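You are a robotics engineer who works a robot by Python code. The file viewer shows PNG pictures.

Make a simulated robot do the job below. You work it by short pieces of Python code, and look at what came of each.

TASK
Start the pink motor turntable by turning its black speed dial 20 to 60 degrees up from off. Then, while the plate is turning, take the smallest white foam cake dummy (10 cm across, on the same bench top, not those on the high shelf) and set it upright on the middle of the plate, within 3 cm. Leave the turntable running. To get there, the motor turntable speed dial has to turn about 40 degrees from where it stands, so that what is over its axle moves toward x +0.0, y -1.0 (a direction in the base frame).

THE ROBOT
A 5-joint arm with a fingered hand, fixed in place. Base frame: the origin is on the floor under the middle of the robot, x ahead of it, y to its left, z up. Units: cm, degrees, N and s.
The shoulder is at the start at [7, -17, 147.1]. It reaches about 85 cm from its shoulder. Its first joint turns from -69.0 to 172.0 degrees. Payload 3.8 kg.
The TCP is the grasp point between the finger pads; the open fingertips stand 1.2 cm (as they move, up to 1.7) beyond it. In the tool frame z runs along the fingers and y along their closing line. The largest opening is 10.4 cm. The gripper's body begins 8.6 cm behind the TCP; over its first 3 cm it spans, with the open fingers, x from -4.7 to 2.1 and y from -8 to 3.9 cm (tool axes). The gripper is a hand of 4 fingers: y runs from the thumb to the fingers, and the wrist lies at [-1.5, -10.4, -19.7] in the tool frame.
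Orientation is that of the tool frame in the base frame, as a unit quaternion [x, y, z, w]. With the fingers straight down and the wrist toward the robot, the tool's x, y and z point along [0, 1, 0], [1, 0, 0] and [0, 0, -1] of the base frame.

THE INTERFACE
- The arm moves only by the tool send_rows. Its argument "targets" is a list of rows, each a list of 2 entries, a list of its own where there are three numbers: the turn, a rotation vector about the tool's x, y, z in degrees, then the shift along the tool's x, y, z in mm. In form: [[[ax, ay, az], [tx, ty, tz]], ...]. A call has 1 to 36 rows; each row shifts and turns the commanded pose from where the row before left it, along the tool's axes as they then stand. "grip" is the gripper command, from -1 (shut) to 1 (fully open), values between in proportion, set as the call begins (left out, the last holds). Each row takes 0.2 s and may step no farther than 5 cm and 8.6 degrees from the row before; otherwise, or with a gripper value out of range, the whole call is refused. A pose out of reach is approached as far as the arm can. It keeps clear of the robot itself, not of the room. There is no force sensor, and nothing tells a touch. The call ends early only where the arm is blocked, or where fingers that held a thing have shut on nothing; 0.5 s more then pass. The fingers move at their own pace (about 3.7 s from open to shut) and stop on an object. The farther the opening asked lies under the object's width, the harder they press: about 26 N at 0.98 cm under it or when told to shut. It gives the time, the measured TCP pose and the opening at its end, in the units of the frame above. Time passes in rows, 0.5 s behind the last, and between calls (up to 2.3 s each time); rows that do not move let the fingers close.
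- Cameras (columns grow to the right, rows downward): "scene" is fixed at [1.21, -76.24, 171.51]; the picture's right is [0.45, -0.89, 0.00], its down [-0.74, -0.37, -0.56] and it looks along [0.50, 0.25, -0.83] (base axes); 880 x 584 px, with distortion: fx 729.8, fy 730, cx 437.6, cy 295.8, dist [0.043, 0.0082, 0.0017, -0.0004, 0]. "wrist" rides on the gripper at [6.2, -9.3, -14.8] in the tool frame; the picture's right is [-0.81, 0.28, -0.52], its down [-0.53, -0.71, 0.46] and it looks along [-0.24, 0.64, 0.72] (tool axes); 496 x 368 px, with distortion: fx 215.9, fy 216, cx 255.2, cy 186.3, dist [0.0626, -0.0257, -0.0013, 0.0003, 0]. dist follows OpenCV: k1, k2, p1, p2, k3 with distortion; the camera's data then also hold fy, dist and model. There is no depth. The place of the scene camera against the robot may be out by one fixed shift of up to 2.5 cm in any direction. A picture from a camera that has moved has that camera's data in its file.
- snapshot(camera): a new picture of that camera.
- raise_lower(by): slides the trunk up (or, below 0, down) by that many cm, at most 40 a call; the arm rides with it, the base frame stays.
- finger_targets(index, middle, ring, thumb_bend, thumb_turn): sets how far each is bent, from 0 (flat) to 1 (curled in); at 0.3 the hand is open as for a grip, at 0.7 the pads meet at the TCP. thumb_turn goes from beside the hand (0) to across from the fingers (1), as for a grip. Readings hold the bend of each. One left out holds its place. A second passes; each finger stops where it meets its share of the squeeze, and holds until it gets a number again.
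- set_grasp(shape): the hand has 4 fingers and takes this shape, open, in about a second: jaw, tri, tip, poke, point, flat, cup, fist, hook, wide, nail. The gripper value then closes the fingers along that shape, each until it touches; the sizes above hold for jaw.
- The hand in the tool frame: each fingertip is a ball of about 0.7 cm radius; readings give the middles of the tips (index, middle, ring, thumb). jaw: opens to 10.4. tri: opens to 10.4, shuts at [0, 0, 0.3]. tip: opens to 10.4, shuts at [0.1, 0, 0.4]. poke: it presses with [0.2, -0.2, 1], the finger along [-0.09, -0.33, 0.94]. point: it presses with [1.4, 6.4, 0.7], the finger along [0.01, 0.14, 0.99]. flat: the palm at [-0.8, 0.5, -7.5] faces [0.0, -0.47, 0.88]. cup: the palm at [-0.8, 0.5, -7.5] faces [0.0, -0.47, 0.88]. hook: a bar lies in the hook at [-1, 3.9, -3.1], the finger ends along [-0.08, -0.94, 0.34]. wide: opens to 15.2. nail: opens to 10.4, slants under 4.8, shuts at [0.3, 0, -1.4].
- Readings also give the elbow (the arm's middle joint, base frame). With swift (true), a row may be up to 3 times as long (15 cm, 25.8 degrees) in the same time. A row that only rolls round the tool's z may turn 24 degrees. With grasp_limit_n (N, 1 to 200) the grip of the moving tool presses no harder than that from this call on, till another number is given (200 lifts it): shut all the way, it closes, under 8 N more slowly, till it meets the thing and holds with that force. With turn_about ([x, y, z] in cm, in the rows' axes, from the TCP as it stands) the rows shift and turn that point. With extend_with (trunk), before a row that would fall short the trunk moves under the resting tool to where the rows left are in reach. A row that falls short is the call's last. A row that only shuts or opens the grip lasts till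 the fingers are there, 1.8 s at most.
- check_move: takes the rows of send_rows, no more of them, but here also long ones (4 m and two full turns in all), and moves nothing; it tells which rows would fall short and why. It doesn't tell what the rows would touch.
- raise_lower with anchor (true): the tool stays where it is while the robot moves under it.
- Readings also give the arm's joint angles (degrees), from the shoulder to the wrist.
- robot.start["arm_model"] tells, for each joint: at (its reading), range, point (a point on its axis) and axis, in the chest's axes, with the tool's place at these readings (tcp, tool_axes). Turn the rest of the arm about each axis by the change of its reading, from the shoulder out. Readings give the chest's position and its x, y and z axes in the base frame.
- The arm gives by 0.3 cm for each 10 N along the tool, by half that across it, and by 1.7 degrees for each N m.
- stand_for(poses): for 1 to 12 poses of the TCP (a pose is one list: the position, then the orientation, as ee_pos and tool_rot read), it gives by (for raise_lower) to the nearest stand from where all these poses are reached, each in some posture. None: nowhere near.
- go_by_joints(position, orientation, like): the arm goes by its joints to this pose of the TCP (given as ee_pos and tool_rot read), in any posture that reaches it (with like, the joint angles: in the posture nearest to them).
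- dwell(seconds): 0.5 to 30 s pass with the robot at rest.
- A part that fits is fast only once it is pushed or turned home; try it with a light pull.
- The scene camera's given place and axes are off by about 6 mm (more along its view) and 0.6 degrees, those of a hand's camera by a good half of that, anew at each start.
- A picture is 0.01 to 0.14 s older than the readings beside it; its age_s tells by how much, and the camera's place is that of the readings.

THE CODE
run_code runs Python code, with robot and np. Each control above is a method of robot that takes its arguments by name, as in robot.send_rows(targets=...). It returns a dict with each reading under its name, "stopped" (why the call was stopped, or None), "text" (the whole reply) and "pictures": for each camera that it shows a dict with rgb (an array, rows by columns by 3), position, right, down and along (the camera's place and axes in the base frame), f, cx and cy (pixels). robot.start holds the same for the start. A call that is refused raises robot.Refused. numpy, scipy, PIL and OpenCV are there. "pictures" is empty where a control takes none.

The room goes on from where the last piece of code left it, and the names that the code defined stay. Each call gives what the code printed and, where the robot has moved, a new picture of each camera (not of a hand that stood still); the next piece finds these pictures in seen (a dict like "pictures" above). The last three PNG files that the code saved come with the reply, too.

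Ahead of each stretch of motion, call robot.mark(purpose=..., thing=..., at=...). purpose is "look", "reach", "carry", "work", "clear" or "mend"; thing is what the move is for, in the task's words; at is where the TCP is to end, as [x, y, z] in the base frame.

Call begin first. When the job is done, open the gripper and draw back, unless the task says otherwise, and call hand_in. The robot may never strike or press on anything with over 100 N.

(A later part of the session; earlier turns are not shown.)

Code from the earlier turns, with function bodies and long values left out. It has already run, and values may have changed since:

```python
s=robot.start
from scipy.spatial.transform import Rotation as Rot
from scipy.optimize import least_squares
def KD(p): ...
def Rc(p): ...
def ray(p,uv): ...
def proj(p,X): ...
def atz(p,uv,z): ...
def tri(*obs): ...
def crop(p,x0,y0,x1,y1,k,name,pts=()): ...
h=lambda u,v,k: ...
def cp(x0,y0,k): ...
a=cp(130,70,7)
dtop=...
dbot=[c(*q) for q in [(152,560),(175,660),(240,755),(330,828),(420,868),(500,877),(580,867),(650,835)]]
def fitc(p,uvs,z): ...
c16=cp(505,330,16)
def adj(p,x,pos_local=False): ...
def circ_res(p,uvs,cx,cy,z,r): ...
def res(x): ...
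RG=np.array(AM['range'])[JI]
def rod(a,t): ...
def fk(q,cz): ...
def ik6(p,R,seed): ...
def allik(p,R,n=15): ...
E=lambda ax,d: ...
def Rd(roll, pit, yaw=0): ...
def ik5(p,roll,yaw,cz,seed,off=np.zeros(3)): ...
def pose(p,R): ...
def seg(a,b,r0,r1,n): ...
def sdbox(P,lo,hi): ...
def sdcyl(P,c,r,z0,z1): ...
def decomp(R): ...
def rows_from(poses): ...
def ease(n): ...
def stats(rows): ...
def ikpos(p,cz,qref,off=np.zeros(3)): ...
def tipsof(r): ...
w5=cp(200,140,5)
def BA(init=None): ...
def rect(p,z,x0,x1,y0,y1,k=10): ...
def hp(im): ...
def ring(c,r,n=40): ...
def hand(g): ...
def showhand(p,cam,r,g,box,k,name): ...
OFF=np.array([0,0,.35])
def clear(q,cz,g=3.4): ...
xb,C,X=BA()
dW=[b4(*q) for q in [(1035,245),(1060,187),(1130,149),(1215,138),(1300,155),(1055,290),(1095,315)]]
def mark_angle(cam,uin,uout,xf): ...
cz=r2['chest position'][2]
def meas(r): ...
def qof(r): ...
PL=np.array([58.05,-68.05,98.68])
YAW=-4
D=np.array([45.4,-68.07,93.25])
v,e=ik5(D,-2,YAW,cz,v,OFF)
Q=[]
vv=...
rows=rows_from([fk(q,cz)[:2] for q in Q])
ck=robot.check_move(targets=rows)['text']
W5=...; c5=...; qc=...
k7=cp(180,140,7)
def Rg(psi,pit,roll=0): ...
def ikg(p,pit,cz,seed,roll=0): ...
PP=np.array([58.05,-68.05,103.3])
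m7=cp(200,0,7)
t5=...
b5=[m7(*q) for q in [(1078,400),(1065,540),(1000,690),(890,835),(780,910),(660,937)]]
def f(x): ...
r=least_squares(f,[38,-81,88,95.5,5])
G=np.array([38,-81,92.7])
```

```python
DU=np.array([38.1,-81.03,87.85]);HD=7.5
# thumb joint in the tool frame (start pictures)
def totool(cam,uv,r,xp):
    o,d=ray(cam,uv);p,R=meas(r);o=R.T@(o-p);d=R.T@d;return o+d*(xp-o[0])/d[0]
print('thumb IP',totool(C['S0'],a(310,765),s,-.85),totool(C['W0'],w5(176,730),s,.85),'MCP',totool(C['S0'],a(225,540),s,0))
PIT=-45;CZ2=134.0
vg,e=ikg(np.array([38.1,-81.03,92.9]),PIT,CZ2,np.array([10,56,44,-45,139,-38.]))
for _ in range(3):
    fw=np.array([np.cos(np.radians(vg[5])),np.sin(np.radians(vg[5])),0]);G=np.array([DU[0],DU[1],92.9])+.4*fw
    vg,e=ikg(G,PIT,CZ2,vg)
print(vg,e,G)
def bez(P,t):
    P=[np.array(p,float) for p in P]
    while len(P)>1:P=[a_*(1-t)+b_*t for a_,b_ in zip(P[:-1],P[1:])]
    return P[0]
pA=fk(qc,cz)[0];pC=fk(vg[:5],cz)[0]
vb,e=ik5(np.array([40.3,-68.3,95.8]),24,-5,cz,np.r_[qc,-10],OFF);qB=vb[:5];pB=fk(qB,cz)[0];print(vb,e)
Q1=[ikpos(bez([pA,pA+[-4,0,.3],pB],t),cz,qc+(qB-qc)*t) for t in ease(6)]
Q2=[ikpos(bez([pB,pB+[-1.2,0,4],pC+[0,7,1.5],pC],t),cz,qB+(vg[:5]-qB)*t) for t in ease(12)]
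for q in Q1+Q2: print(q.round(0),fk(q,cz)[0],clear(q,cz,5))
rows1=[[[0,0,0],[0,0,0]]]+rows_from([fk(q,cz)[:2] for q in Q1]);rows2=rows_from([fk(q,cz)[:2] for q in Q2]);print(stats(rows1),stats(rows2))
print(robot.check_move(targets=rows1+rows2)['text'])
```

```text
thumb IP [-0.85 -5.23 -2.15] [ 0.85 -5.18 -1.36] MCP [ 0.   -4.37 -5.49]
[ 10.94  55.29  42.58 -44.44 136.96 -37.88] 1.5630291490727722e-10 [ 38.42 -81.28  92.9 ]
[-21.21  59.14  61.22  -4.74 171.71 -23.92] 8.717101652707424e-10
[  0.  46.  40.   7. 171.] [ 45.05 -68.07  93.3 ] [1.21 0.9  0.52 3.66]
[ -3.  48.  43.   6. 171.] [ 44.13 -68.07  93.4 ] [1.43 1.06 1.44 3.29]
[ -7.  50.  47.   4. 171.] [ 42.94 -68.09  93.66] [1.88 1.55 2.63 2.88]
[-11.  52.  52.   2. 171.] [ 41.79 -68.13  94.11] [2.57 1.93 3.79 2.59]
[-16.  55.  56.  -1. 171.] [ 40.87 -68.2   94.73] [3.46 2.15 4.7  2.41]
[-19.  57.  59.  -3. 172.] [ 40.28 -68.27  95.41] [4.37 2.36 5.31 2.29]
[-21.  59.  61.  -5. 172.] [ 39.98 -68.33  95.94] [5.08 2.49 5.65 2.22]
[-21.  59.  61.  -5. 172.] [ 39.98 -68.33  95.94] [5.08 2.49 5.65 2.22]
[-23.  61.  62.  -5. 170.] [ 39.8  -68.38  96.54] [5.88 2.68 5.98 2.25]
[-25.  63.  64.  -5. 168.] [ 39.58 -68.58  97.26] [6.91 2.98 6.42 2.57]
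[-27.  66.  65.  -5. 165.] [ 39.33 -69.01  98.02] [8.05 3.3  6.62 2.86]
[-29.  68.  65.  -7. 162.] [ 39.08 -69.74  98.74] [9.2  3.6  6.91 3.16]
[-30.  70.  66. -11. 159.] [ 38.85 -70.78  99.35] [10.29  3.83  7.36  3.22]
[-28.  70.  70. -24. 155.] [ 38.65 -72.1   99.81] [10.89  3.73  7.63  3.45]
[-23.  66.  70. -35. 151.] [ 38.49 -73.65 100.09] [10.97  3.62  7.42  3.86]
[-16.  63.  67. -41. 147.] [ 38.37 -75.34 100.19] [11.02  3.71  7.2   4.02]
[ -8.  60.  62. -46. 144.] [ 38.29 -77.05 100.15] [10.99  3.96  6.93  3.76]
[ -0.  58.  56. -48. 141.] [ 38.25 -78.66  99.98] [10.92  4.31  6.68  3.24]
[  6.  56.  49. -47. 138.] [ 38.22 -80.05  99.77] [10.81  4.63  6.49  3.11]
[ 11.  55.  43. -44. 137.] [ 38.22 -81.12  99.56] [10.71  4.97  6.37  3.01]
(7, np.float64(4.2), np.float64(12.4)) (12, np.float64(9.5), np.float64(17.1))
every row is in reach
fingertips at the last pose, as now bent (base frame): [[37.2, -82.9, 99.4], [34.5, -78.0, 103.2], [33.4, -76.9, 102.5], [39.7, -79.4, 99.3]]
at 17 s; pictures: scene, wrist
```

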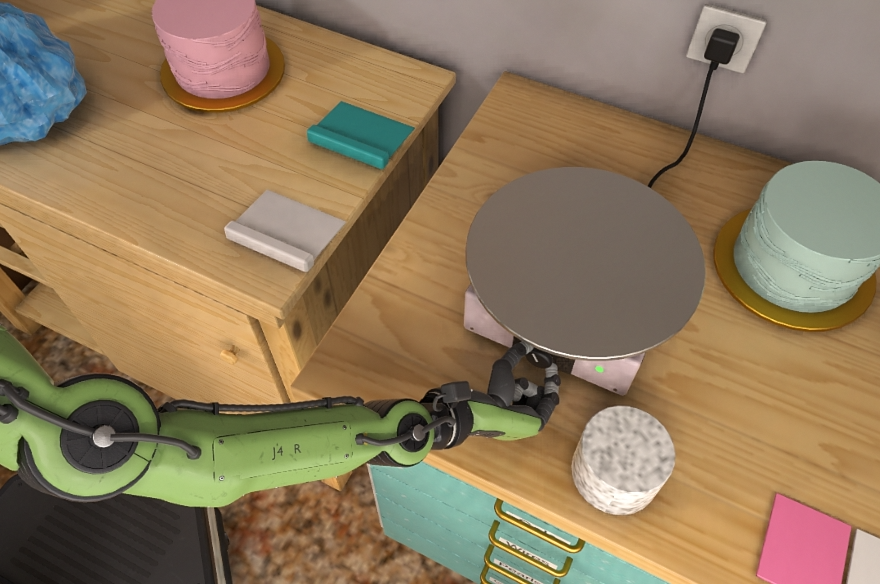

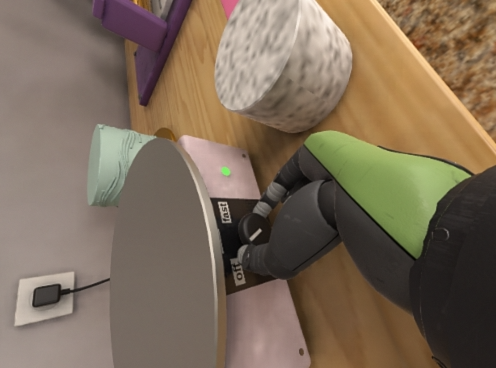

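```python
print('ring PIP',totool(C['S0'],a(870,255),s,-4.2),'DIP',totool(C['S0'],a(920,358),s,-3.85),'tip',totool(C['S0'],a(898,428),s,-2.86),'MCP',totool(C['S0'],a(700,160),s,-3.7),'idx DIP',totool(C['S0'],a(708,325),s,-.05),'thumb tip',totool(C['S0'],a(285,880),s,0))
def chain(pts,rs): return np.array(sum([seg(pts[i],pts[i+1],rs[i],rs[i+1],7) for i in range(len(pts)-1)],[]))
def digit(i,d): # d: further opening of the tip beyond the jaw's open place
    if i==3: return chain([(0,-5.84-d,.2-.25*max(d,0)),(0,-5.3-.55*d,-1.75),(0,-4.4-.2*d,-5.5),(0,-3.6,-8.2)],[.75,.87,1.,1.9])
    x_=[.66,-1.1,-2.86][i];xm=[1.2,-1.1,-3.5][i];z=[.32,.35,-.05][i]
    return chain([(x_,5.87+d,z-.25*max(d,0)),(x_*.8+xm*.2,6.1+.7*d,z-1.6),(x_*.5+xm*.5,5.5+.35*d,z-3.7),(xm,2.7,-7.4)],[.7,.8,.9,1.])
def contacts(R,pc):
    out=[]
    for i in range(4):
        for d in np.arange(2.6,-3,-.02):
            H=digit(i,d);P=pc+(H[:,:3]-OFF)@R.T;sd_=sdcyl(P,DU,4.95,DU[2],DU[2]+HD)-H[:,3]
            if sd_.min()<-.08: break
        j=sd_.argmin();out.append((round(d,1),int(j),P[j]-DU,(P[:,2]-H[:,3]).min()-DU[2]))
    return out
for pit,roll,dz,dep in [(-45,0,5,.4),(-40,-12,3.9,.6),(-40,-12,3.9,1.2),(-35,-12,3.8,1.),(-45,-12,4,.8),(-50,-12,4.2,.6),(-40,-8,4,1.)]:
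    R=Rg(0,pit,roll);hy=R[:,1]*[1,1,0];hy/=np.linalg.norm(hy)
    pc=DU+[dep,0,dz];cs=contacts(R,pc)
    t=np.linspace(0,6.28,100);rim=(DU+np.c_[4.95*np.cos(t),4.95*np.sin(t),t*0+HD]-pc)@R+OFF
    print(pit,roll,dz,dep,'palm gap',((rim-[-.8,.5,-7.5])@[0,-.47,.88]).min().round(1))
    print('   ',[(float(d),j,'ang %.0f z %.1f low %.1f'%(np.degrees(np.arctan2(P[0],abs(P[1]))),P[2],lo)) for d,j,P,lo in cs])
    for cz_ in (128,131,134):
        row=[]
        for p in (DU+[0,0,dz],DU+[0,0,dz+13],PL+[0,0,dz]):
            v_,e=ikg(p,pit,cz_,np.array([18,55,42,-58,133,-47.]),roll);row.append(str(v_.round(0).astype(int).tolist()) if e<.05 else '--')
        print('     ',cz_,' | '.join(row))
```

```text
ring PIP [-4.2   5.02 -4.85] DIP [-3.85  5.81 -2.03] tip [-2.86  5.93 -0.05] MCP [-3.7   2.82 -8.15] idx DIP [-0.05  5.38 -1.47] thumb tip [ 0.   -5.84  0.15]
-45 0 5 0.4 palm gap 1.5
    [(-0.3, 11, 'ang -11 z 7.8 low 4.8'), (-0.3, 0, 'ang -4 z 4.2 low 3.5'), (-0.6, 0, 'ang -20 z 3.3 low 2.6'), (1.0, 9, 'ang -20 z 7.4 low 4.5')]
      128 [15, 58, 51, -66, 141, -52] | [26, 64, 59, -88, 136, -62] | [32, 49, 67, -69, 110, -20]
      131 [12, 57, 49, -58, 141, -46] | [24, 62, 57, -85, 138, -61] | [30, 49, 65, -64, 111, -18]
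      134 [10, 55, 44, -46, 138, -39] | [21, 61, 56, -81, 140, -59] | [28, 48, 62, -58, 111, -16]
-40 -12 3.9 0.6 palm gap 0.7
    [(1.3, 12, 'ang -15 z 8.0 low 5.4'), (1.6, 17, 'ang -51 z 7.6 low 4.2'), (-0.8, 0, 'ang -16 z 3.1 low 2.4'), (0.3, 6, 'ang -10 z 4.1 low 2.0')]
      128 -- | [6, 69, 69, -80, 141, -50] | [18, 55, 72, -48, 111, -5]
      131 [0, 60, 29, 11, 123, 3] | [2, 68, 69, -74, 144, -46] | [17, 53, 68, -40, 110, -2]
      134 [12, 55, 16, 14, 114, -2] | [-5, 68, 68, -65, 148, -40] | [16, 52, 63, -33, 108, 2]
-40 -12 3.9 1.2 palm gap 0.2
    [(1.6, 12, 'ang -8 z 8.0 low 5.5'), (2.6, 17, 'ang -45 z 7.6 low 4.5'), (-0.7, 0, 'ang -10 z 3.1 low 2.4'), (0.7, 9, 'ang -14 z 4.9 low 2.0')]
      128 -- | [6, 69, 69, -80, 141, -50] | [18, 55, 72, -48, 111, -5]
      131 [0, 60, 29, 11, 123, 3] | [2, 68, 69, -74, 144, -46] | [17, 53, 68, -40, 110, -2]
      134 [12, 55, 16, 14, 114, -2] | [-5, 68, 68, -65, 148, -40] | [16, 52, 63, -33, 108, 2]
-35 -12 3.8 1.0 palm gap 0.3
    [(2.4, 15, 'ang -23 z 8.2 low 5.7'), (2.2, 17, 'ang -48 z 7.1 low 4.2'), (-0.7, 0, 'ang -10 z 2.8 low 2.1'), (0.5, 8, 'ang -12 z 4.2 low 1.9')]
      128 -- | [-1, 71, 72, -76, 151, -48] | [14, 57, 71, -39, 117, -2]
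      131 [8, 58, 17, 21, 120, 2] | [-8, 71, 72, -68, 155, -42] | [13, 55, 66, -31, 115, 2]
      134 -- | -- | [14, 52, 60, -23, 112, 5]
-45 -12 4 0.8 palm gap 0.7
    [(1.1, 11, 'ang -7 z 8.0 low 5.4'), (2.6, 16, 'ang -38 z 7.8 low 4.7'), (-0.8, 0, 'ang -16 z 3.4 low 2.7'), (0.4, 8, 'ang -11 z 4.8 low 2.1')]
      128 -- | [12, 67, 67, -82, 133, -50] | [22, 53, 71, -55, 104, -6]
      131 [-6, 62, 39, -2, 127, 0] | [9, 66, 66, -77, 136, -47] | [20, 52, 68, -48, 104, -4]
      134 [4, 57, 29, 2, 118, -2] | [4, 65, 65, -71, 138, -43] | [19, 50, 63, -41, 103, -1]
-50 -12 4.2 0.6 palm gap 1.1
    [(0.7, 10, 'ang -5 z 8.0 low 5.4'), (1.4, 15, 'ang -33 z 7.9 low 4.6'), (-0.8, 0, 'ang -19 z 3.7 low 3.0'), (0.4, 8, 'ang -12 z 5.1 low 2.3')]
      128 [1, 62, 57, -54, 132, -31] | [18, 66, 64, -84, 126, -49] | [27, 51, 70, -60, 98, -7]
      131 [-4, 62, 52, -35, 131, -18] | [15, 64, 63, -80, 128, -47] | [24, 50, 67, -54, 98, -4]
      134 [0, 59, 40, -15, 121, -7] | [11, 63, 61, -74, 130, -44] | [23, 49, 63, -47, 98, -2]
-40 -8 4 1.0 palm gap 0.4
    [(1.4, 13, 'ang -13 z 7.9 low 5.1'), (2.6, 18, 'ang -53 z 7.8 low 4.1'), (-0.6, 0, 'ang -12 z 2.8 low 2.1'), (0.7, 9, 'ang -16 z 5.4 low 2.5')]
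      128 -- | [11, 67, 67, -82, 141, -54] | [21, 53, 72, -54, 112, -10]
      131 [-5, 62, 37, 1, 133, -3] | [8, 66, 66, -77, 144, -51] | [19, 52, 68, -47, 112, -7]
      134 [5, 57, 27, 4, 124, -5] | [3, 65, 65, -70, 146, -47] | [18, 51, 63, -40, 111, -4]
at 17 s; pictures: none, as the robot has not moved
```

```python
ds=np.arange(2.6,-2.5,-.04);DG=[np.array([digit(i,d) for d in ds]) for i in range(4)]
def contacts(R,pc):
    out=[]
    for i in range(4):
        H=DG[i];P=pc+(H[...,:3]-OFF)@R.T;sd_=sdcyl(P.reshape(-1,3),DU,4.95,DU[2],DU[2]+HD).reshape(H.shape[:2])-H[...,3]
        k=np.argmax(sd_.min(1)<-.06);j=sd_[k].argmin();p=P[k,j]-DU;out.append((ds[k],j,np.degrees(np.arctan2(p[0],abs(p[1]))),p[2]))
    return np.array(out)
res_=[]
for pit in (-30,-35,-40,-45,-50,-55):
  best=[]
  for roll in (0,-4,-8,-12):
    for dz in (4,4.4,4.8,5.2,5.6):
      for dep in (-.8,-.4,0,.4,.8,1.2):
        c_=contacts(Rg(0,pit,roll),DU+[dep,0,dz])
        if c_[:,3].max()>7.2: continue
        fa=np.hypot((c_[:3,2].mean()+c_[3,2])/2,np.degrees(np.arctan2(c_[3,3]-c_[:3,3].mean(),9.7)));best.append((fa,pit,roll,dz,dep,c_))
  best.sort(key=lambda t:t[0])
  for b in best[:3]: print(np.round(b[:5],1),b[5].round(1).tolist())
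```

```text
[ 13.  -30.   -8.    5.2   0. ] [[-0.2, 0.0, 3.1, 6.6], [-0.4, 0.0, -5.7, 5.0], [-0.8, 0.0, -18.5, 3.6], [0.1, 6.0, -18.4, 5.5]]
[ 13.  -30.   -8.    5.6   0. ] [[-0.2, 0.0, 3.1, 7.0], [-0.4, 0.0, -5.7, 5.4], [-0.8, 0.0, -18.5, 4.0], [0.1, 6.0, -18.4, 5.9]]
[ 13.6 -30.  -12.    4.8  -0.4] [[-0.0, 0.0, -1.0, 6.6], [-0.5, 0.0, -9.9, 5.0], [-1.1, 0.0, -23.0, 3.6], [-0.1, 3.0, -14.0, 4.2]]
[ 13.3 -35.   -8.    5.2   0. ] [[-0.2, 1.0, 1.5, 6.7], [-0.4, 0.0, -6.5, 5.1], [-0.9, 0.0, -20.7, 3.8], [0.1, 6.0, -17.4, 5.6]]
[ 13.3 -35.   -8.    5.6   0. ] [[-0.2, 1.0, 1.5, 7.1], [-0.4, 0.0, -6.5, 5.5], [-0.9, 0.0, -20.7, 4.2], [0.1, 6.0, -17.4, 6.0]]
[ 14.1 -35.  -12.    4.8  -0.4] [[-0.0, 1.0, -2.6, 6.7], [-0.5, 0.0, -10.7, 5.0], [-1.2, 0.0, -25.1, 3.7], [-0.1, 3.0, -13.5, 4.3]]
[ 12.6 -40.   -8.    5.2   0.4] [[-0.2, 3.0, 2.3, 7.1], [-0.4, 0.0, -3.2, 5.1], [-0.8, 0.0, -18.3, 4.0], [0.4, 8.0, -17.0, 6.2]]
[ 13.4 -40.   -8.    5.2   0. ] [[-0.2, 2.0, 0.2, 6.9], [-0.4, 0.0, -7.3, 5.1], [-1.0, 0.0, -22.7, 4.0], [0.2, 6.0, -16.2, 5.8]]
[ 14.6 -40.  -12.    4.8  -0.4] [[-0.0, 2.0, -3.9, 6.9], [-0.5, 0.0, -11.5, 5.1], [-1.2, 0.0, -27.1, 3.9], [-0.1, 3.0, -12.8, 4.4]]
[ 13.1 -45.   -8.    5.2   0. ] [[-0.2, 2.0, 1.0, 6.9], [-0.4, 0.0, -8.0, 5.2], [-1.0, 0.0, -24.5, 4.2], [0.2, 6.0, -14.9, 5.9]]
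[ 16.1 -45.   -8.    4.8  -0.8] [[-0.2, 0.0, -3.7, 6.1], [-0.6, 0.0, -16.5, 4.8], [-1.4, 0.0, -33.9, 3.7], [-0.2, 2.0, -14.0, 4.6]]
[ 16.1 -45.   -8.    5.2  -0.8] [[-0.2, 0.0, -3.7, 6.5], [-0.6, 0.0, -16.5, 5.2], [-1.4, 0.0, -33.9, 4.1], [-0.2, 2.0, -14.0, 5.0]]
[ 15.7 -50.   -8.    5.2   0. ] [[-0.2, 3.0, 0.1, 7.1], [-0.4, 0.0, -8.7, 5.3], [-1.0, 0.0, -26.1, 4.4], [0.2, 8.0, -17.6, 6.5]]
[ 16.5 -50.   -8.    5.2  -0.4] [[-0.2, 0.0, 0.9, 6.4], [-0.5, 0.0, -12.9, 5.2], [-1.2, 0.0, -30.7, 4.3], [-0.0, 6.0, -17.7, 6.1]]
[ 16.5 -50.   -8.    5.6  -0.4] [[-0.2, 0.0, 0.9, 6.8], [-0.5, 0.0, -12.9, 5.6], [-1.2, 0.0, -30.7, 4.7], [-0.0, 6.0, -17.7, 6.5]]
[ 16.2 -55.   -8.    5.2  -0.4] [[-0.2, 1.0, -0.2, 6.6], [-0.5, 0.0, -13.5, 5.3], [-1.3, 0.0, -32.2, 4.5], [0.1, 6.0, -16.2, 6.2]]
[ 16.2 -55.   -8.    5.6  -0.4] [[-0.2, 1.0, -0.2, 7.0], [-0.5, 0.0, -13.5, 5.7], [-1.3, 0.0, -32.2, 4.9], [0.1, 6.0, -16.2, 6.6]]
[ 19.1 -55.   -8.    4.8  -0.8] [[-0.2, 0.0, -2.8, 6.0], [-0.6, 0.0, -17.8, 4.9], [-1.6, 0.0, -37.2, 4.1], [-0.2, 5.0, -18.5, 5.5]]
at 17 s; pictures: none, as the robot has not moved
```

```python
PIT=-45;ROLL=-6;CZ2=131.5
vg,e=ikg(DU+[0,0,5.05],PIT,CZ2,np.array([10,56,44,-45,139,-38.]),ROLL)
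fw=np.array([np.cos(np.radians(vg[5])),np.sin(np.radians(vg[5])),0]);G=DU+[0,0,5.05]+.1*fw
vg,e=ikg(G,PIT,CZ2,vg,ROLL);print(vg,e,G,ikg(PL+[0,0,5],PIT,CZ2,vg,ROLL))
pA=fk(qc,cz)[0];pC=fk(vg[:5],cz)[0]
vb,e2=ik5(np.array([40.6,-68.2,95.8]),20,-5,cz,np.r_[qc,-10],OFF);qB=vb[:5];pB=fk(qB,cz)[0]
Q1=[ikpos(bez([pA,pA+[-4,0,.3],pB],t),cz,qc+(qB-qc)*t) for t in ease(6)]
Q2=[ikpos(bez([pB,pB+[-1.2,-.5,3.5],pC+[0,7,0],pC],t),cz,qB+(vg[:5]-qB)*t) for t in ease(13)]
for q in Q1+Q2: print(q.round(0),fk(q,cz)[0],clear(q,cz,5))
rows1=[[[0,0,0],[0,0,0]]]+rows_from([fk(q,cz)[:2] for q in Q1]);rows2=rows_from([fk(q,cz)[:2] for q in Q2]);print(stats(rows1),stats(rows2))
ck=robot.check_move(targets=rows1+rows2)['text'];print(ck)
if ck.startswith('every') and e<.05 and stats(rows2)[1]<8.5 and min(clear(q,cz,7).min() for q in Q2)>1.5:
    robot.mark(purpose='clear',thing='black speed dial',at=pB.round(1).tolist())
    r6=robot.send_rows(targets=rows1,grip=-0.1);print(r6['text'],r6['stopped']);qc=Q1[-1]
    if not r6['stopped'] and np.linalg.norm(meas(r6)[0]-pB)<.6:
        robot.mark(purpose='reach',thing='smallest white foam cake dummy',at=pC.round(1).tolist())
        r7=robot.send_rows(targets=rows2,grip=1);print(r7['text'],r7['stopped']);qc=Q2[-1]
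        S7=robot.snapshot(camera='scene')['pictures']['scene'];crop(S7,505,330,580,385,16,'b.png')
```

```text
[  1.07  59.6   52.56 -44.89 138.52 -31.16] 2.988389324815954e-12 [ 38.19 -81.08  92.9 ] (array([ 25.27,  50.01,  66.95, -57.03, 107.31, -11.21]), np.float64(4.48206200584405e-13))
[  0.  46.  40.   7. 171.] [ 45.05 -68.07  93.3 ] [1.21 0.9  0.52 3.66]
[ -3.  48.  43.   6. 170.] [ 44.14 -68.07  93.4 ] [1.46 1.07 1.43 3.27]
[ -7.  50.  48.   3. 170.] [ 42.97 -68.08  93.66] [1.96 1.58 2.6  2.85]
[-12.  52.  52.   0. 169.] [ 41.86 -68.11  94.11] [2.73 1.99 3.7  2.55]
[-16.  55.  57.  -3. 168.] [ 41.03 -68.15  94.74] [3.68 2.15 4.55 2.38]
[-19.  58.  60.  -6. 168.] [ 40.52 -68.19  95.42] [4.66 2.26 5.07 2.27]
[-21.  59.  63.  -8. 167.] [ 40.29 -68.23  95.96] [5.4  2.3  5.33 2.29]
[-21.  59.  63.  -8. 167.] [ 40.29 -68.23  95.96] [5.4  2.3  5.33 2.29]
[-23.  61.  64.  -9. 166.] [ 40.12 -68.33  96.44] [6.08 2.41 5.6  2.39]
[-24.  63.  65.  -9. 164.] [ 39.9  -68.56  97.07] [6.98 2.62 5.97 2.66]
[-26.  65.  67. -11. 162.] [ 39.65 -68.96  97.78] [8.04 2.9  6.4  2.91]
[-28.  68.  68. -13. 160.] [ 39.37 -69.58  98.53] [9.22 3.19 6.75 3.26]
[-30.  70.  70. -18. 158.] [ 39.09 -70.43  99.29] [10.34  3.45  7.29  3.45]
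[-29.  70.  72. -27. 155.] [ 38.82 -71.52  99.99] [11.01  3.59  7.55  3.81]
[-26.  69.  73. -35. 152.] [ 38.57 -72.81 100.62] [11.43  3.75  7.7   4.45]
[-22.  67.  72. -40. 149.] [ 38.36 -74.25 101.14] [11.83  4.03  7.84  5.09]
[-17.  65.  69. -43. 146.] [ 38.2  -75.77 101.53] [12.17  4.4   7.93  5.43]
[-12.  63.  65. -45. 144.] [ 38.09 -77.29 101.81] [12.44  4.84  7.98  5.01]
[ -7.  62.  61. -46. 141.] [ 38.02 -78.72 101.97] [12.64  5.32  7.97  4.95]
[ -3.  61.  57. -46. 140.] [ 37.99 -79.96 102.04] [12.78  5.78  7.94  5.08]
[  1.  60.  53. -45. 139.] [ 37.99 -80.93 102.06] [12.87  6.18  7.91  5.17]
(7, np.float64(5.1), np.float64(12.0)) (13, np.float64(6.9), np.float64(15.8))
every row is in reach
fingertips at the last pose, as now bent (base frame): [[37.2, -82.8, 102.1], [34.2, -78.0, 105.7], [32.9, -77.0, 104.9], [39.3, -79.1, 101.6]]
time_s: 21.4
ee_pos: [40.15, -68.16, 96.2]
tool_rot: [0.845, -0.126, 0.505, -0.126]
finger_gap: 4.75
shape: tip
bend: [0.51, 0.93, 0.95, 0.51, 1.0]
fingertips: [[0.02, 3.14, 0.43], [-0.95, -0.32, -4.67], [-2.56, -0.71, -5.6], [-0.03, -3.11, 0.34]]
joint angles: [-21.8, 60.0, 0.0, 63.7, 0.0, -8.7, 167.9]
elbow: [3.51, -46.4, 123.76]
joints allow a turn about the tool's z of: [0.0, 0.0]
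trunk travel left (down, up): [-85.6, 8.4]
chest position: [0.01, -0.05, 140.41]
chest axes: [[1.0, 0.0, 0.0001], [0.0, 1.0, 0.0003], [-0.0001, -0.0003, 1.0]] None
time_s: 24.7
ee_pos: [37.99, -80.95, 102.14]
tool_rot: [0.894, -0.228, 0.355, 0.151]
finger_gap: 10.4
shape: tip
bend: [0.3, 0.93, 0.95, 0.3, 0.97]
fingertips: [[0.02, 5.79, 0.13], [-0.95, -0.32, -4.67], [-2.56, -0.71, -5.6], [-0.01, -6.03, 0.26]]
joint angles: [1.1, 59.8, 0.0, 52.8, 0.0, -45.2, 138.4]
elbow: [10.24, -46.38, 123.12]
joints allow a turn about the tool's z of: [0.0, 0.0]
trunk travel left (down, up): [-85.6, 8.4]
chest position: [0.0, -0.05, 140.41]
chest axes: [[1.0, 0.0, 0.0002], [0.0, 1.0, 0.0003], [-0.0002, -0.0003, 1.0]] None
at 25 s; pictures: scene, wrist, b.png
```

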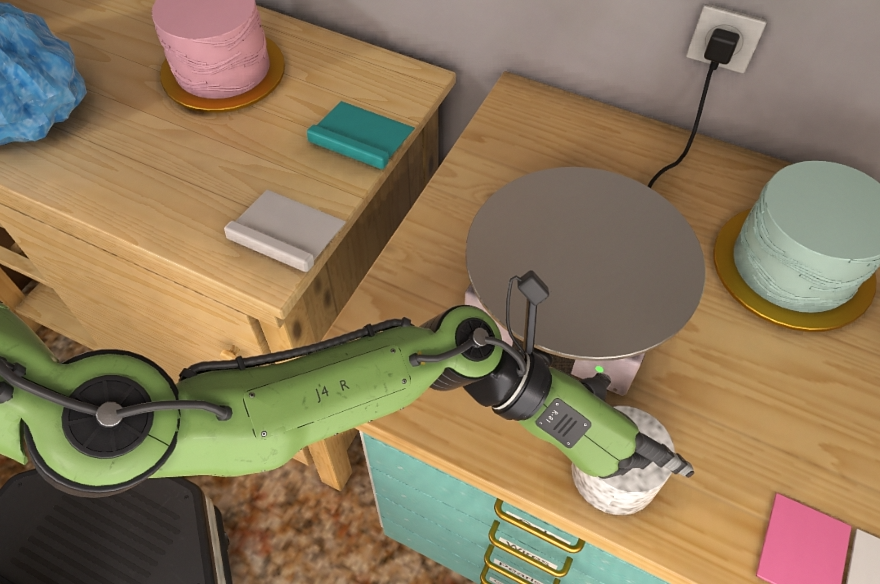

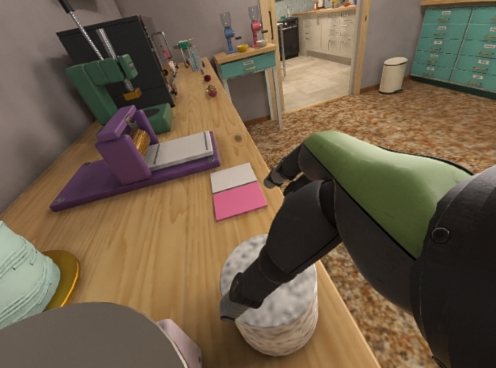

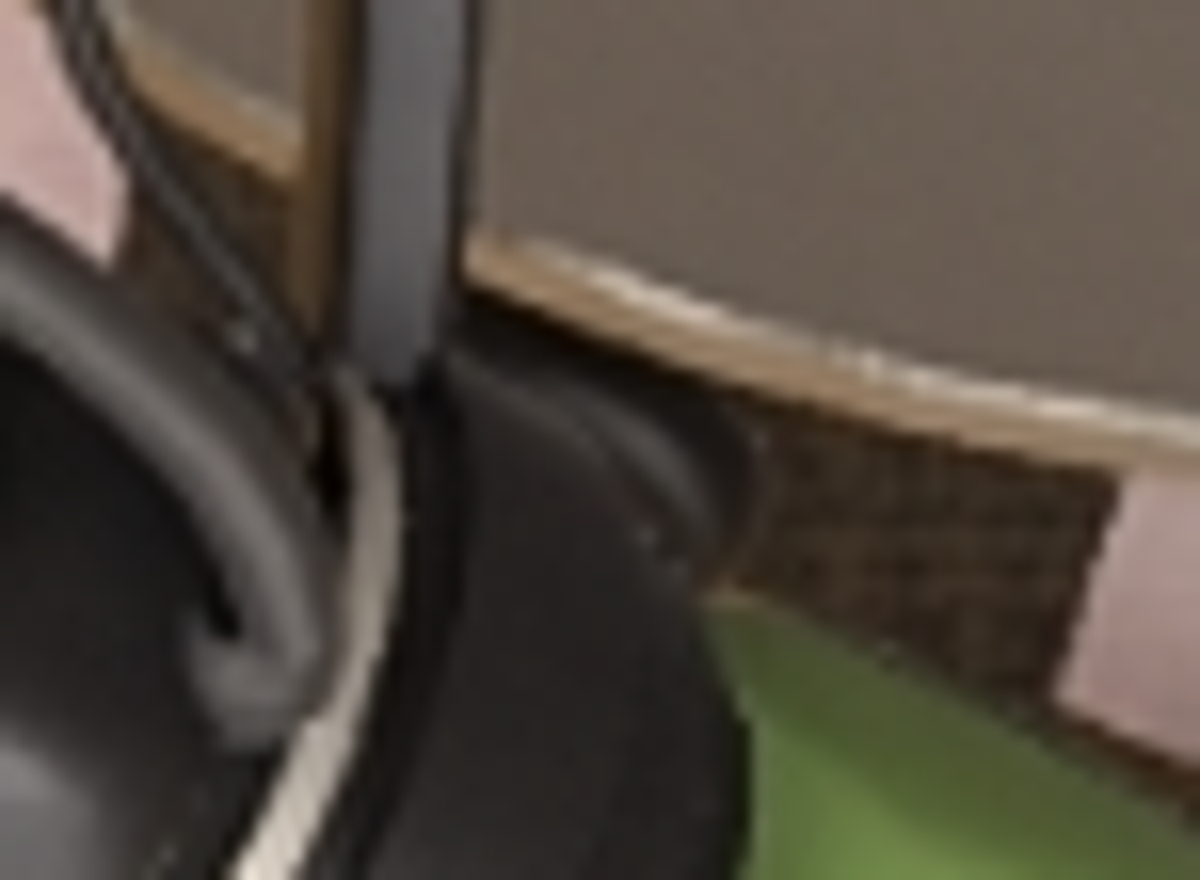

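```python
robot.mark(purpose='reach',thing='smallest white foam cake dummy',at=[38.0,-80.9,93.2])
r8=robot.set_grasp(shape='wide');print(r8['text']);T=tipsof(r8)
dd=np.hypot(*(T-DU)[:,:2].T)-5-.75;dp=np.hypot(*(T-PL)[:,:2].T)-14.5-.75;print(T,dd,dp)
if dd.min()>1.2 and dp.min()>1.3:
    r9=robot.raise_lower(by=-8.9);print(r9['text'],r9['stopped'],tipsof(r9));cz=r9['chest position'][2]
    W9=robot.snapshot(camera='wrist')['pictures']['wrist'];c9=adj(W9,xb[6:12],True)
    def dring(c,R=np.eye(3)): return np.array([c+R@np.array([4.93*np.cos(t),4.93*np.sin(t),z]) for z in (0,HD) for t in np.linspace(0,6.28,50)])
    crop(W9,160,120,360,368,5,'a.png',proj(c9,dring(DU)))
    S9=robot.snapshot(camera='scene')['pictures']['scene'];crop(S9,500,350,720,560,5,'b.png')
```

```text
time_s: 25.6
ee_pos: [38.01, -80.94, 102.12]
tool_rot: [0.894, -0.228, 0.355, 0.15]
finger_gap: 14.8
shape: wide
bend: [0.14, 0.2, 0.19, 0.0, 1.0]
fingertips: [[0.65, 8.31, -1.34], [-1.18, 7.63, -0.93], [-2.73, 7.43, -1.17], [0.16, -8.29, -1.36]]
joint angles: [1.1, 59.8, 0.0, 52.8, 0.0, -45.2, 138.4]
elbow: [10.24, -46.38, 123.12]
trunk travel left (down, up): [-85.6, 8.4]
chest position: [0.02, -0.06, 140.41]
chest axes: [[1.0, 0.0, 0.0], [0.0, 1.0, 0.0004], [0.0, -0.0004, 1.0]]
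[[ 33.4  -87.63 104.4 ]
 [ 32.8  -86.68 102.76]
 [ 31.77 -85.94 101.81]
 [ 41.61 -73.35 102.31]] [2.36 2.   2.26 2.69] [16.23 16.13 16.54  2.03]
time_s: 27.2
ee_pos: [37.97, -80.93, 93.38]
tool_rot: [0.894, -0.228, 0.354, 0.151]
finger_gap: 15.2
shape: wide
bend: [0.14, 0.16, 0.13, 0.0, 1.0]
fingertips: [[0.51, 8.31, -1.38], [-1.11, 8.24, -1.35], [-2.78, 8.2, -1.74], [-0.08, -8.26, -1.66]]
joint angles: [1.0, 59.8, 0.0, 53.0, 0.0, -45.3, 138.5]
elbow: [10.11, -46.38, 114.58]
trunk travel left (down, up): [-76.7, 17.3]
chest position: [-0.01, 0.04, 131.57]
chest axes: [[1.0, 0.0, 0.0001], [0.0, 1.0, -0.0001], [-0.0001, 0.0001, 1.0]] None [[ 33.24 -87.55  95.61]
 [ 32.25 -87.02  94.45]
 [ 30.97 -86.31  93.54]
 [ 41.23 -73.17  93.59]]
at 27 s; pictures: scene, wrist, a.png, b.png
```

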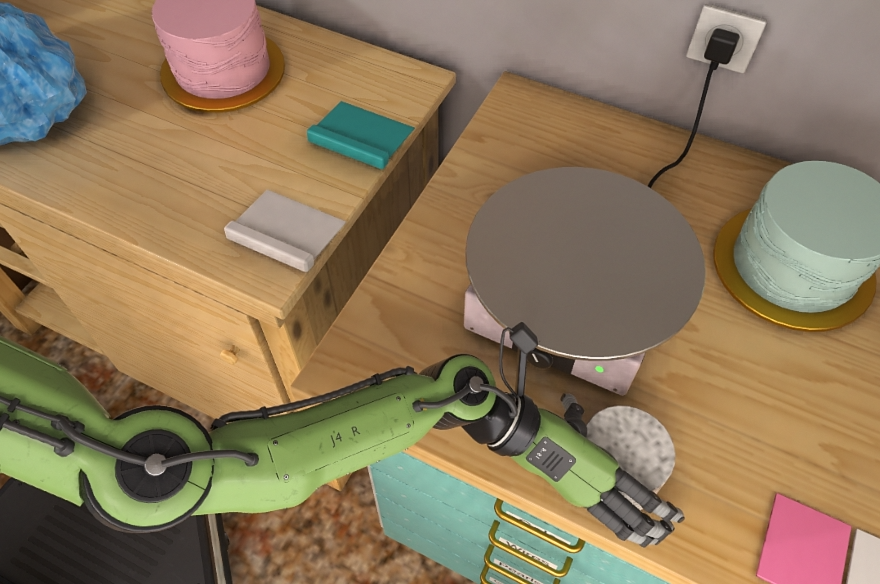

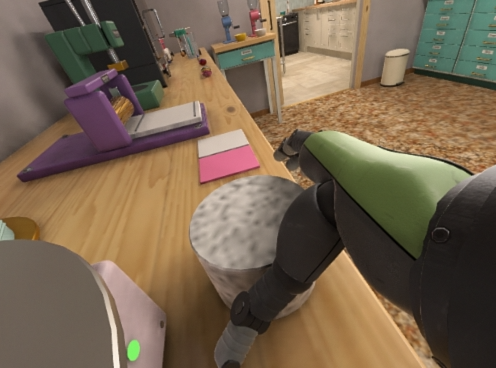

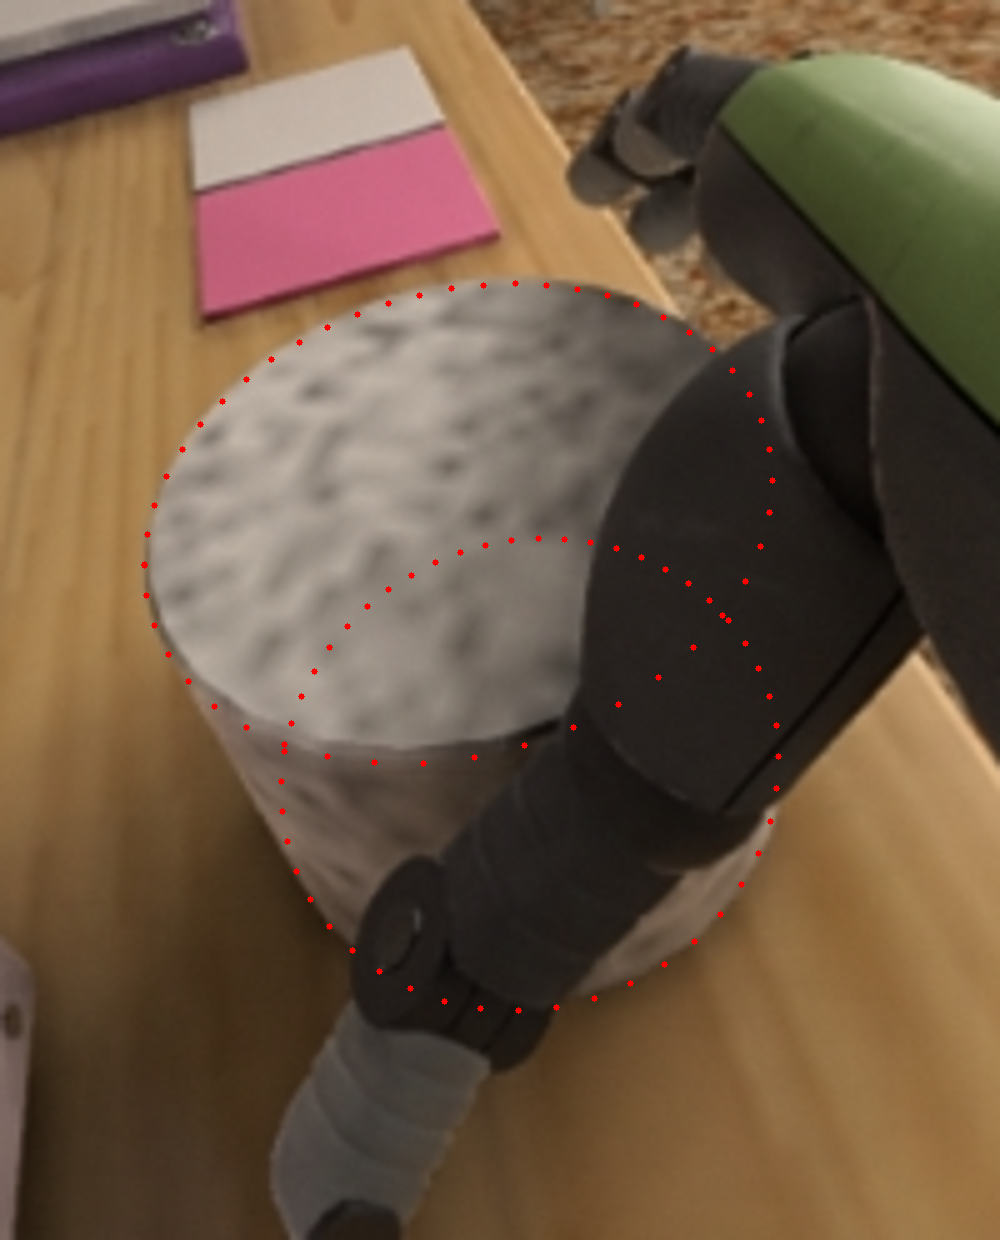

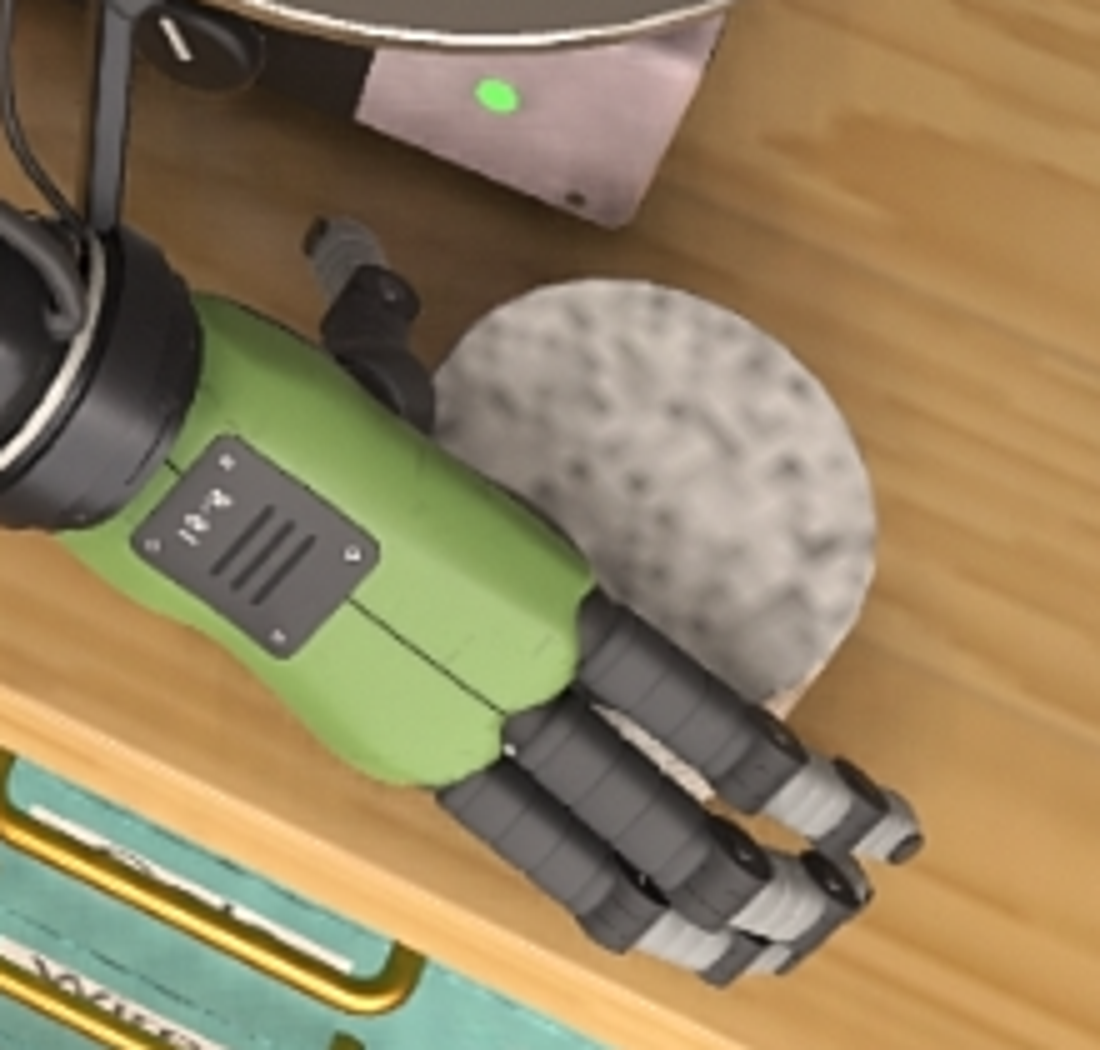

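```python
r10=robot.send_rows(targets=[[[0,0,0],[0,0,0]]]*2,grip=-1,grasp_limit_n=8);print(r10['text'],r10['stopped'],tipsof(r10)-DU)
W10=robot.snapshot(camera='wrist')['pictures']['wrist'];c10=adj(W10,xb[6:12],True)
crop(W10,160,120,360,368,5,'a.png',proj(c10,dring(DU)))
S10=robot.snapshot(camera='scene')['pictures']['scene'];crop(S10,500,350,720,560,5,'b.png',proj(C['S0'],dring(DU)[50:]))
```

```text
time_s: 33.5
ee_pos: [37.95, -80.94, 93.33]
tool_rot: [0.894, -0.228, 0.354, 0.151]
finger_gap: 10.04
shape: wide
bend: [0.32, 0.4, 0.41, 0.38, 0.98]
fingertips: [[0.66, 5.54, 0.45], [-1.12, 4.58, 0.36], [-2.69, 4.41, 0.02], [0.15, -6.25, 0.0]]
joint angles: [1.0, 59.8, 0.0, 52.8, 0.0, -45.2, 138.5]
elbow: [10.11, -46.38, 114.58]
joints allow a turn about the tool's z of: [0.0, 0.0]
trunk travel left (down, up): [-76.7, 17.3]
chest position: [-0.01, 0.05, 131.57]
chest axes: [[1.0, 0.0, 0.0002], [0.0, 1.0, -0.0001], [-0.0002, 0.0001, 1.0]] None [[-2.32 -5.01  6.23]
 [-3.03 -3.62  4.94]
 [-4.14 -2.86  4.06]
 [ 3.16  5.36  4.91]]
at 34 s; pictures: scene, wrist, a.png, b.png
```

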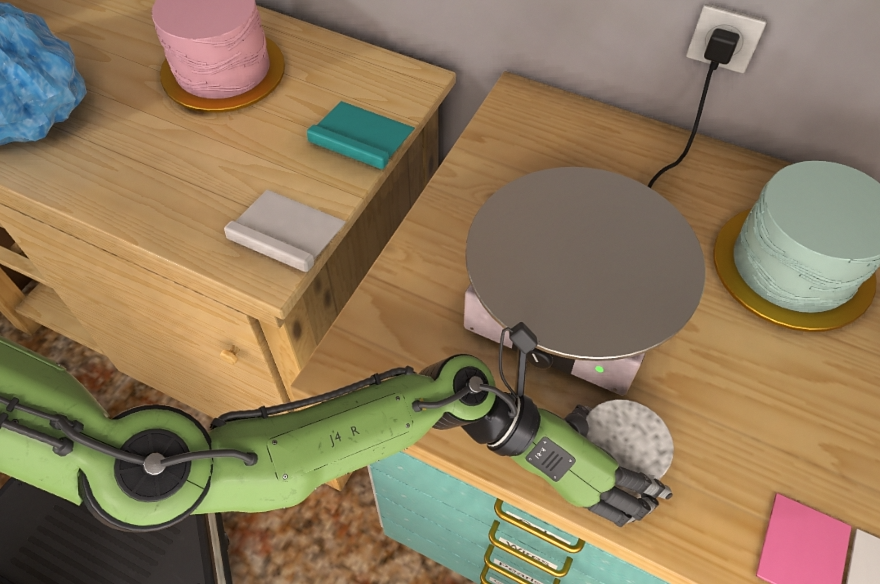

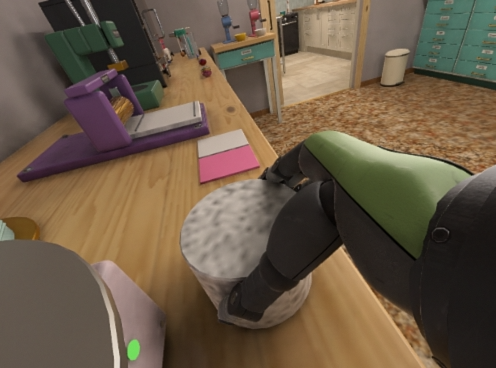

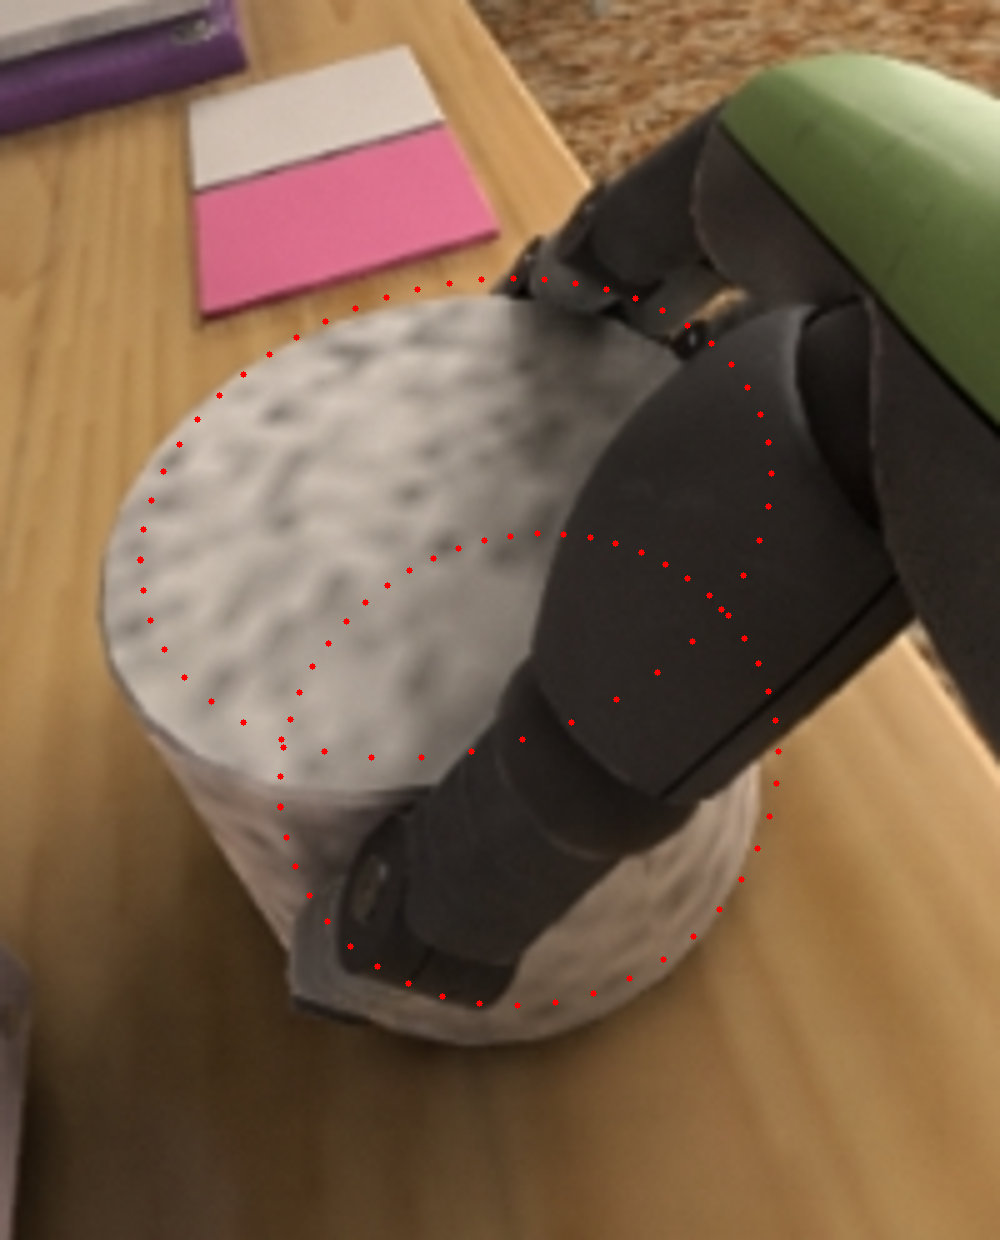

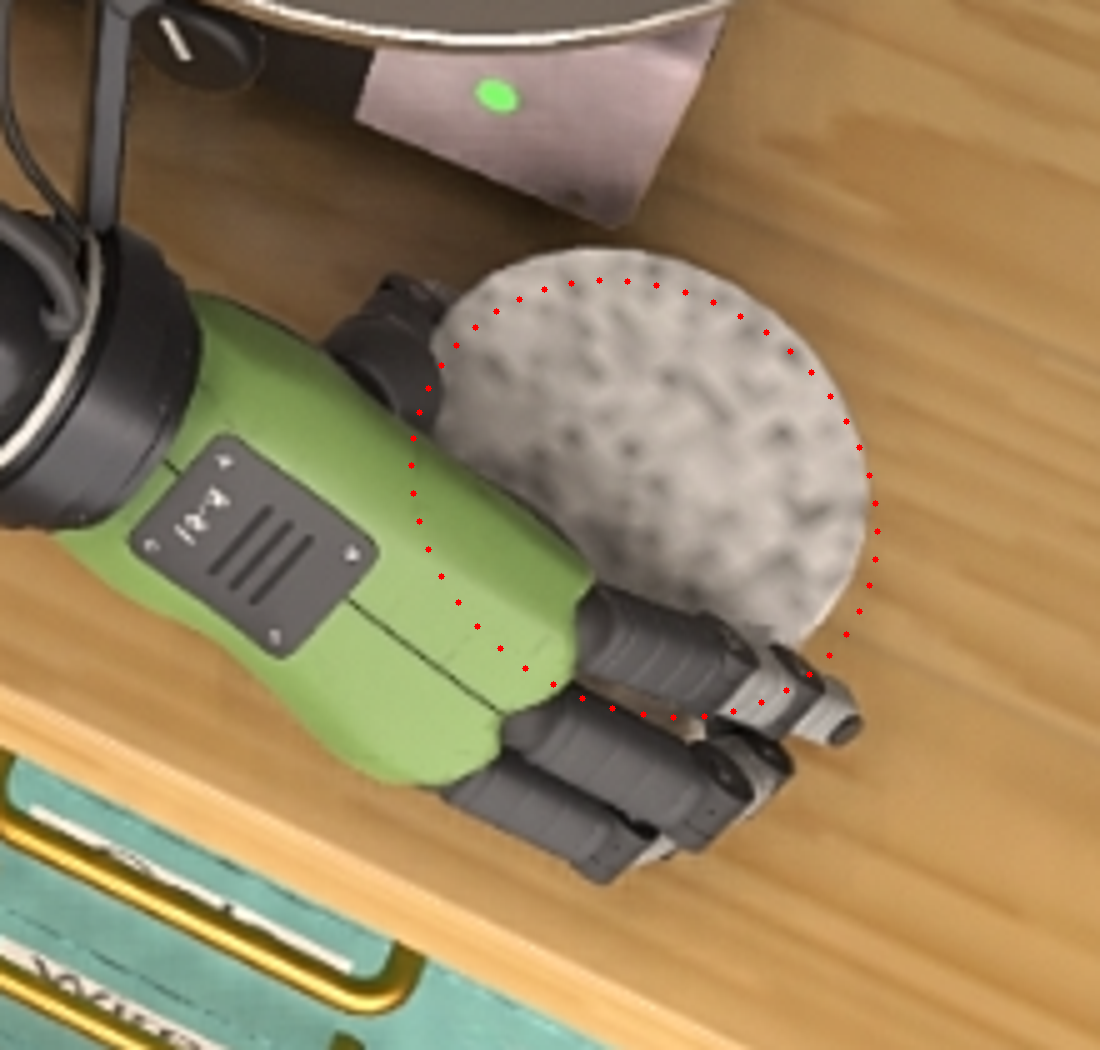

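```python
print([ (c_,ikg(PL+[0,0,5],PIT,c_,vg,ROLL)) for c_ in (142,144.5,146)])
robot.mark(purpose='carry',thing='smallest white foam cake dummy',at=[38.0,-80.9,106.3])
r11=robot.raise_lower(by=13);print(r11['text'],r11['stopped']);cz=r11['chest position'][2]
W11=robot.snapshot(camera='wrist')['pictures']['wrist'];c11=adj(W11,xb[6:12],True)
crop(W11,160,120,360,368,5,'a.png')
S11=robot.snapshot(camera='scene')['pictures']['scene'];crop(S11,520,300,740,510,5,'b.png')
```

```text
[(142, (array([ 24.02,  45.01,  48.69, -31.74, 102.43,  -1.98]), np.float64(2.27362724696724e-14))), (144.5, (array([ 26.33,  43.31,  40.79, -24.26,  99.42,  -0.02]), np.float64(2.7130375946259837e-14))), (146, (array([ 28.73,  42.18,  34.5 , -19.11,  97.04,   1.  ]), np.float64(1.1417873851821345e-12)))]
time_s: 35.9
ee_pos: [37.93, -81.06, 106.15]
tool_rot: [0.895, -0.229, 0.353, 0.15]
finger_gap: 10.18
shape: wide
bend: [0.33, 0.42, 0.41, 0.16, 0.98]
fingertips: [[0.59, 5.39, 0.41], [-1.19, 4.44, 0.4], [-2.69, 4.41, 0.02], [-0.04, -6.44, -0.13]]
joint angles: [0.8, 59.8, 0.0, 53.0, 0.0, -45.2, 138.7]
elbow: [10.01, -46.17, 127.64]
trunk travel left (down, up): [-89.7, 4.3]
chest position: [-0.04, -0.07, 144.52]
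chest axes: [[1.0, 0.0, 0.0], [0.0, 1.0, 0.0006], [0.0, -0.0006, 1.0]] None
at 36 s; pictures: scene, wrist, a.png, b.png
```

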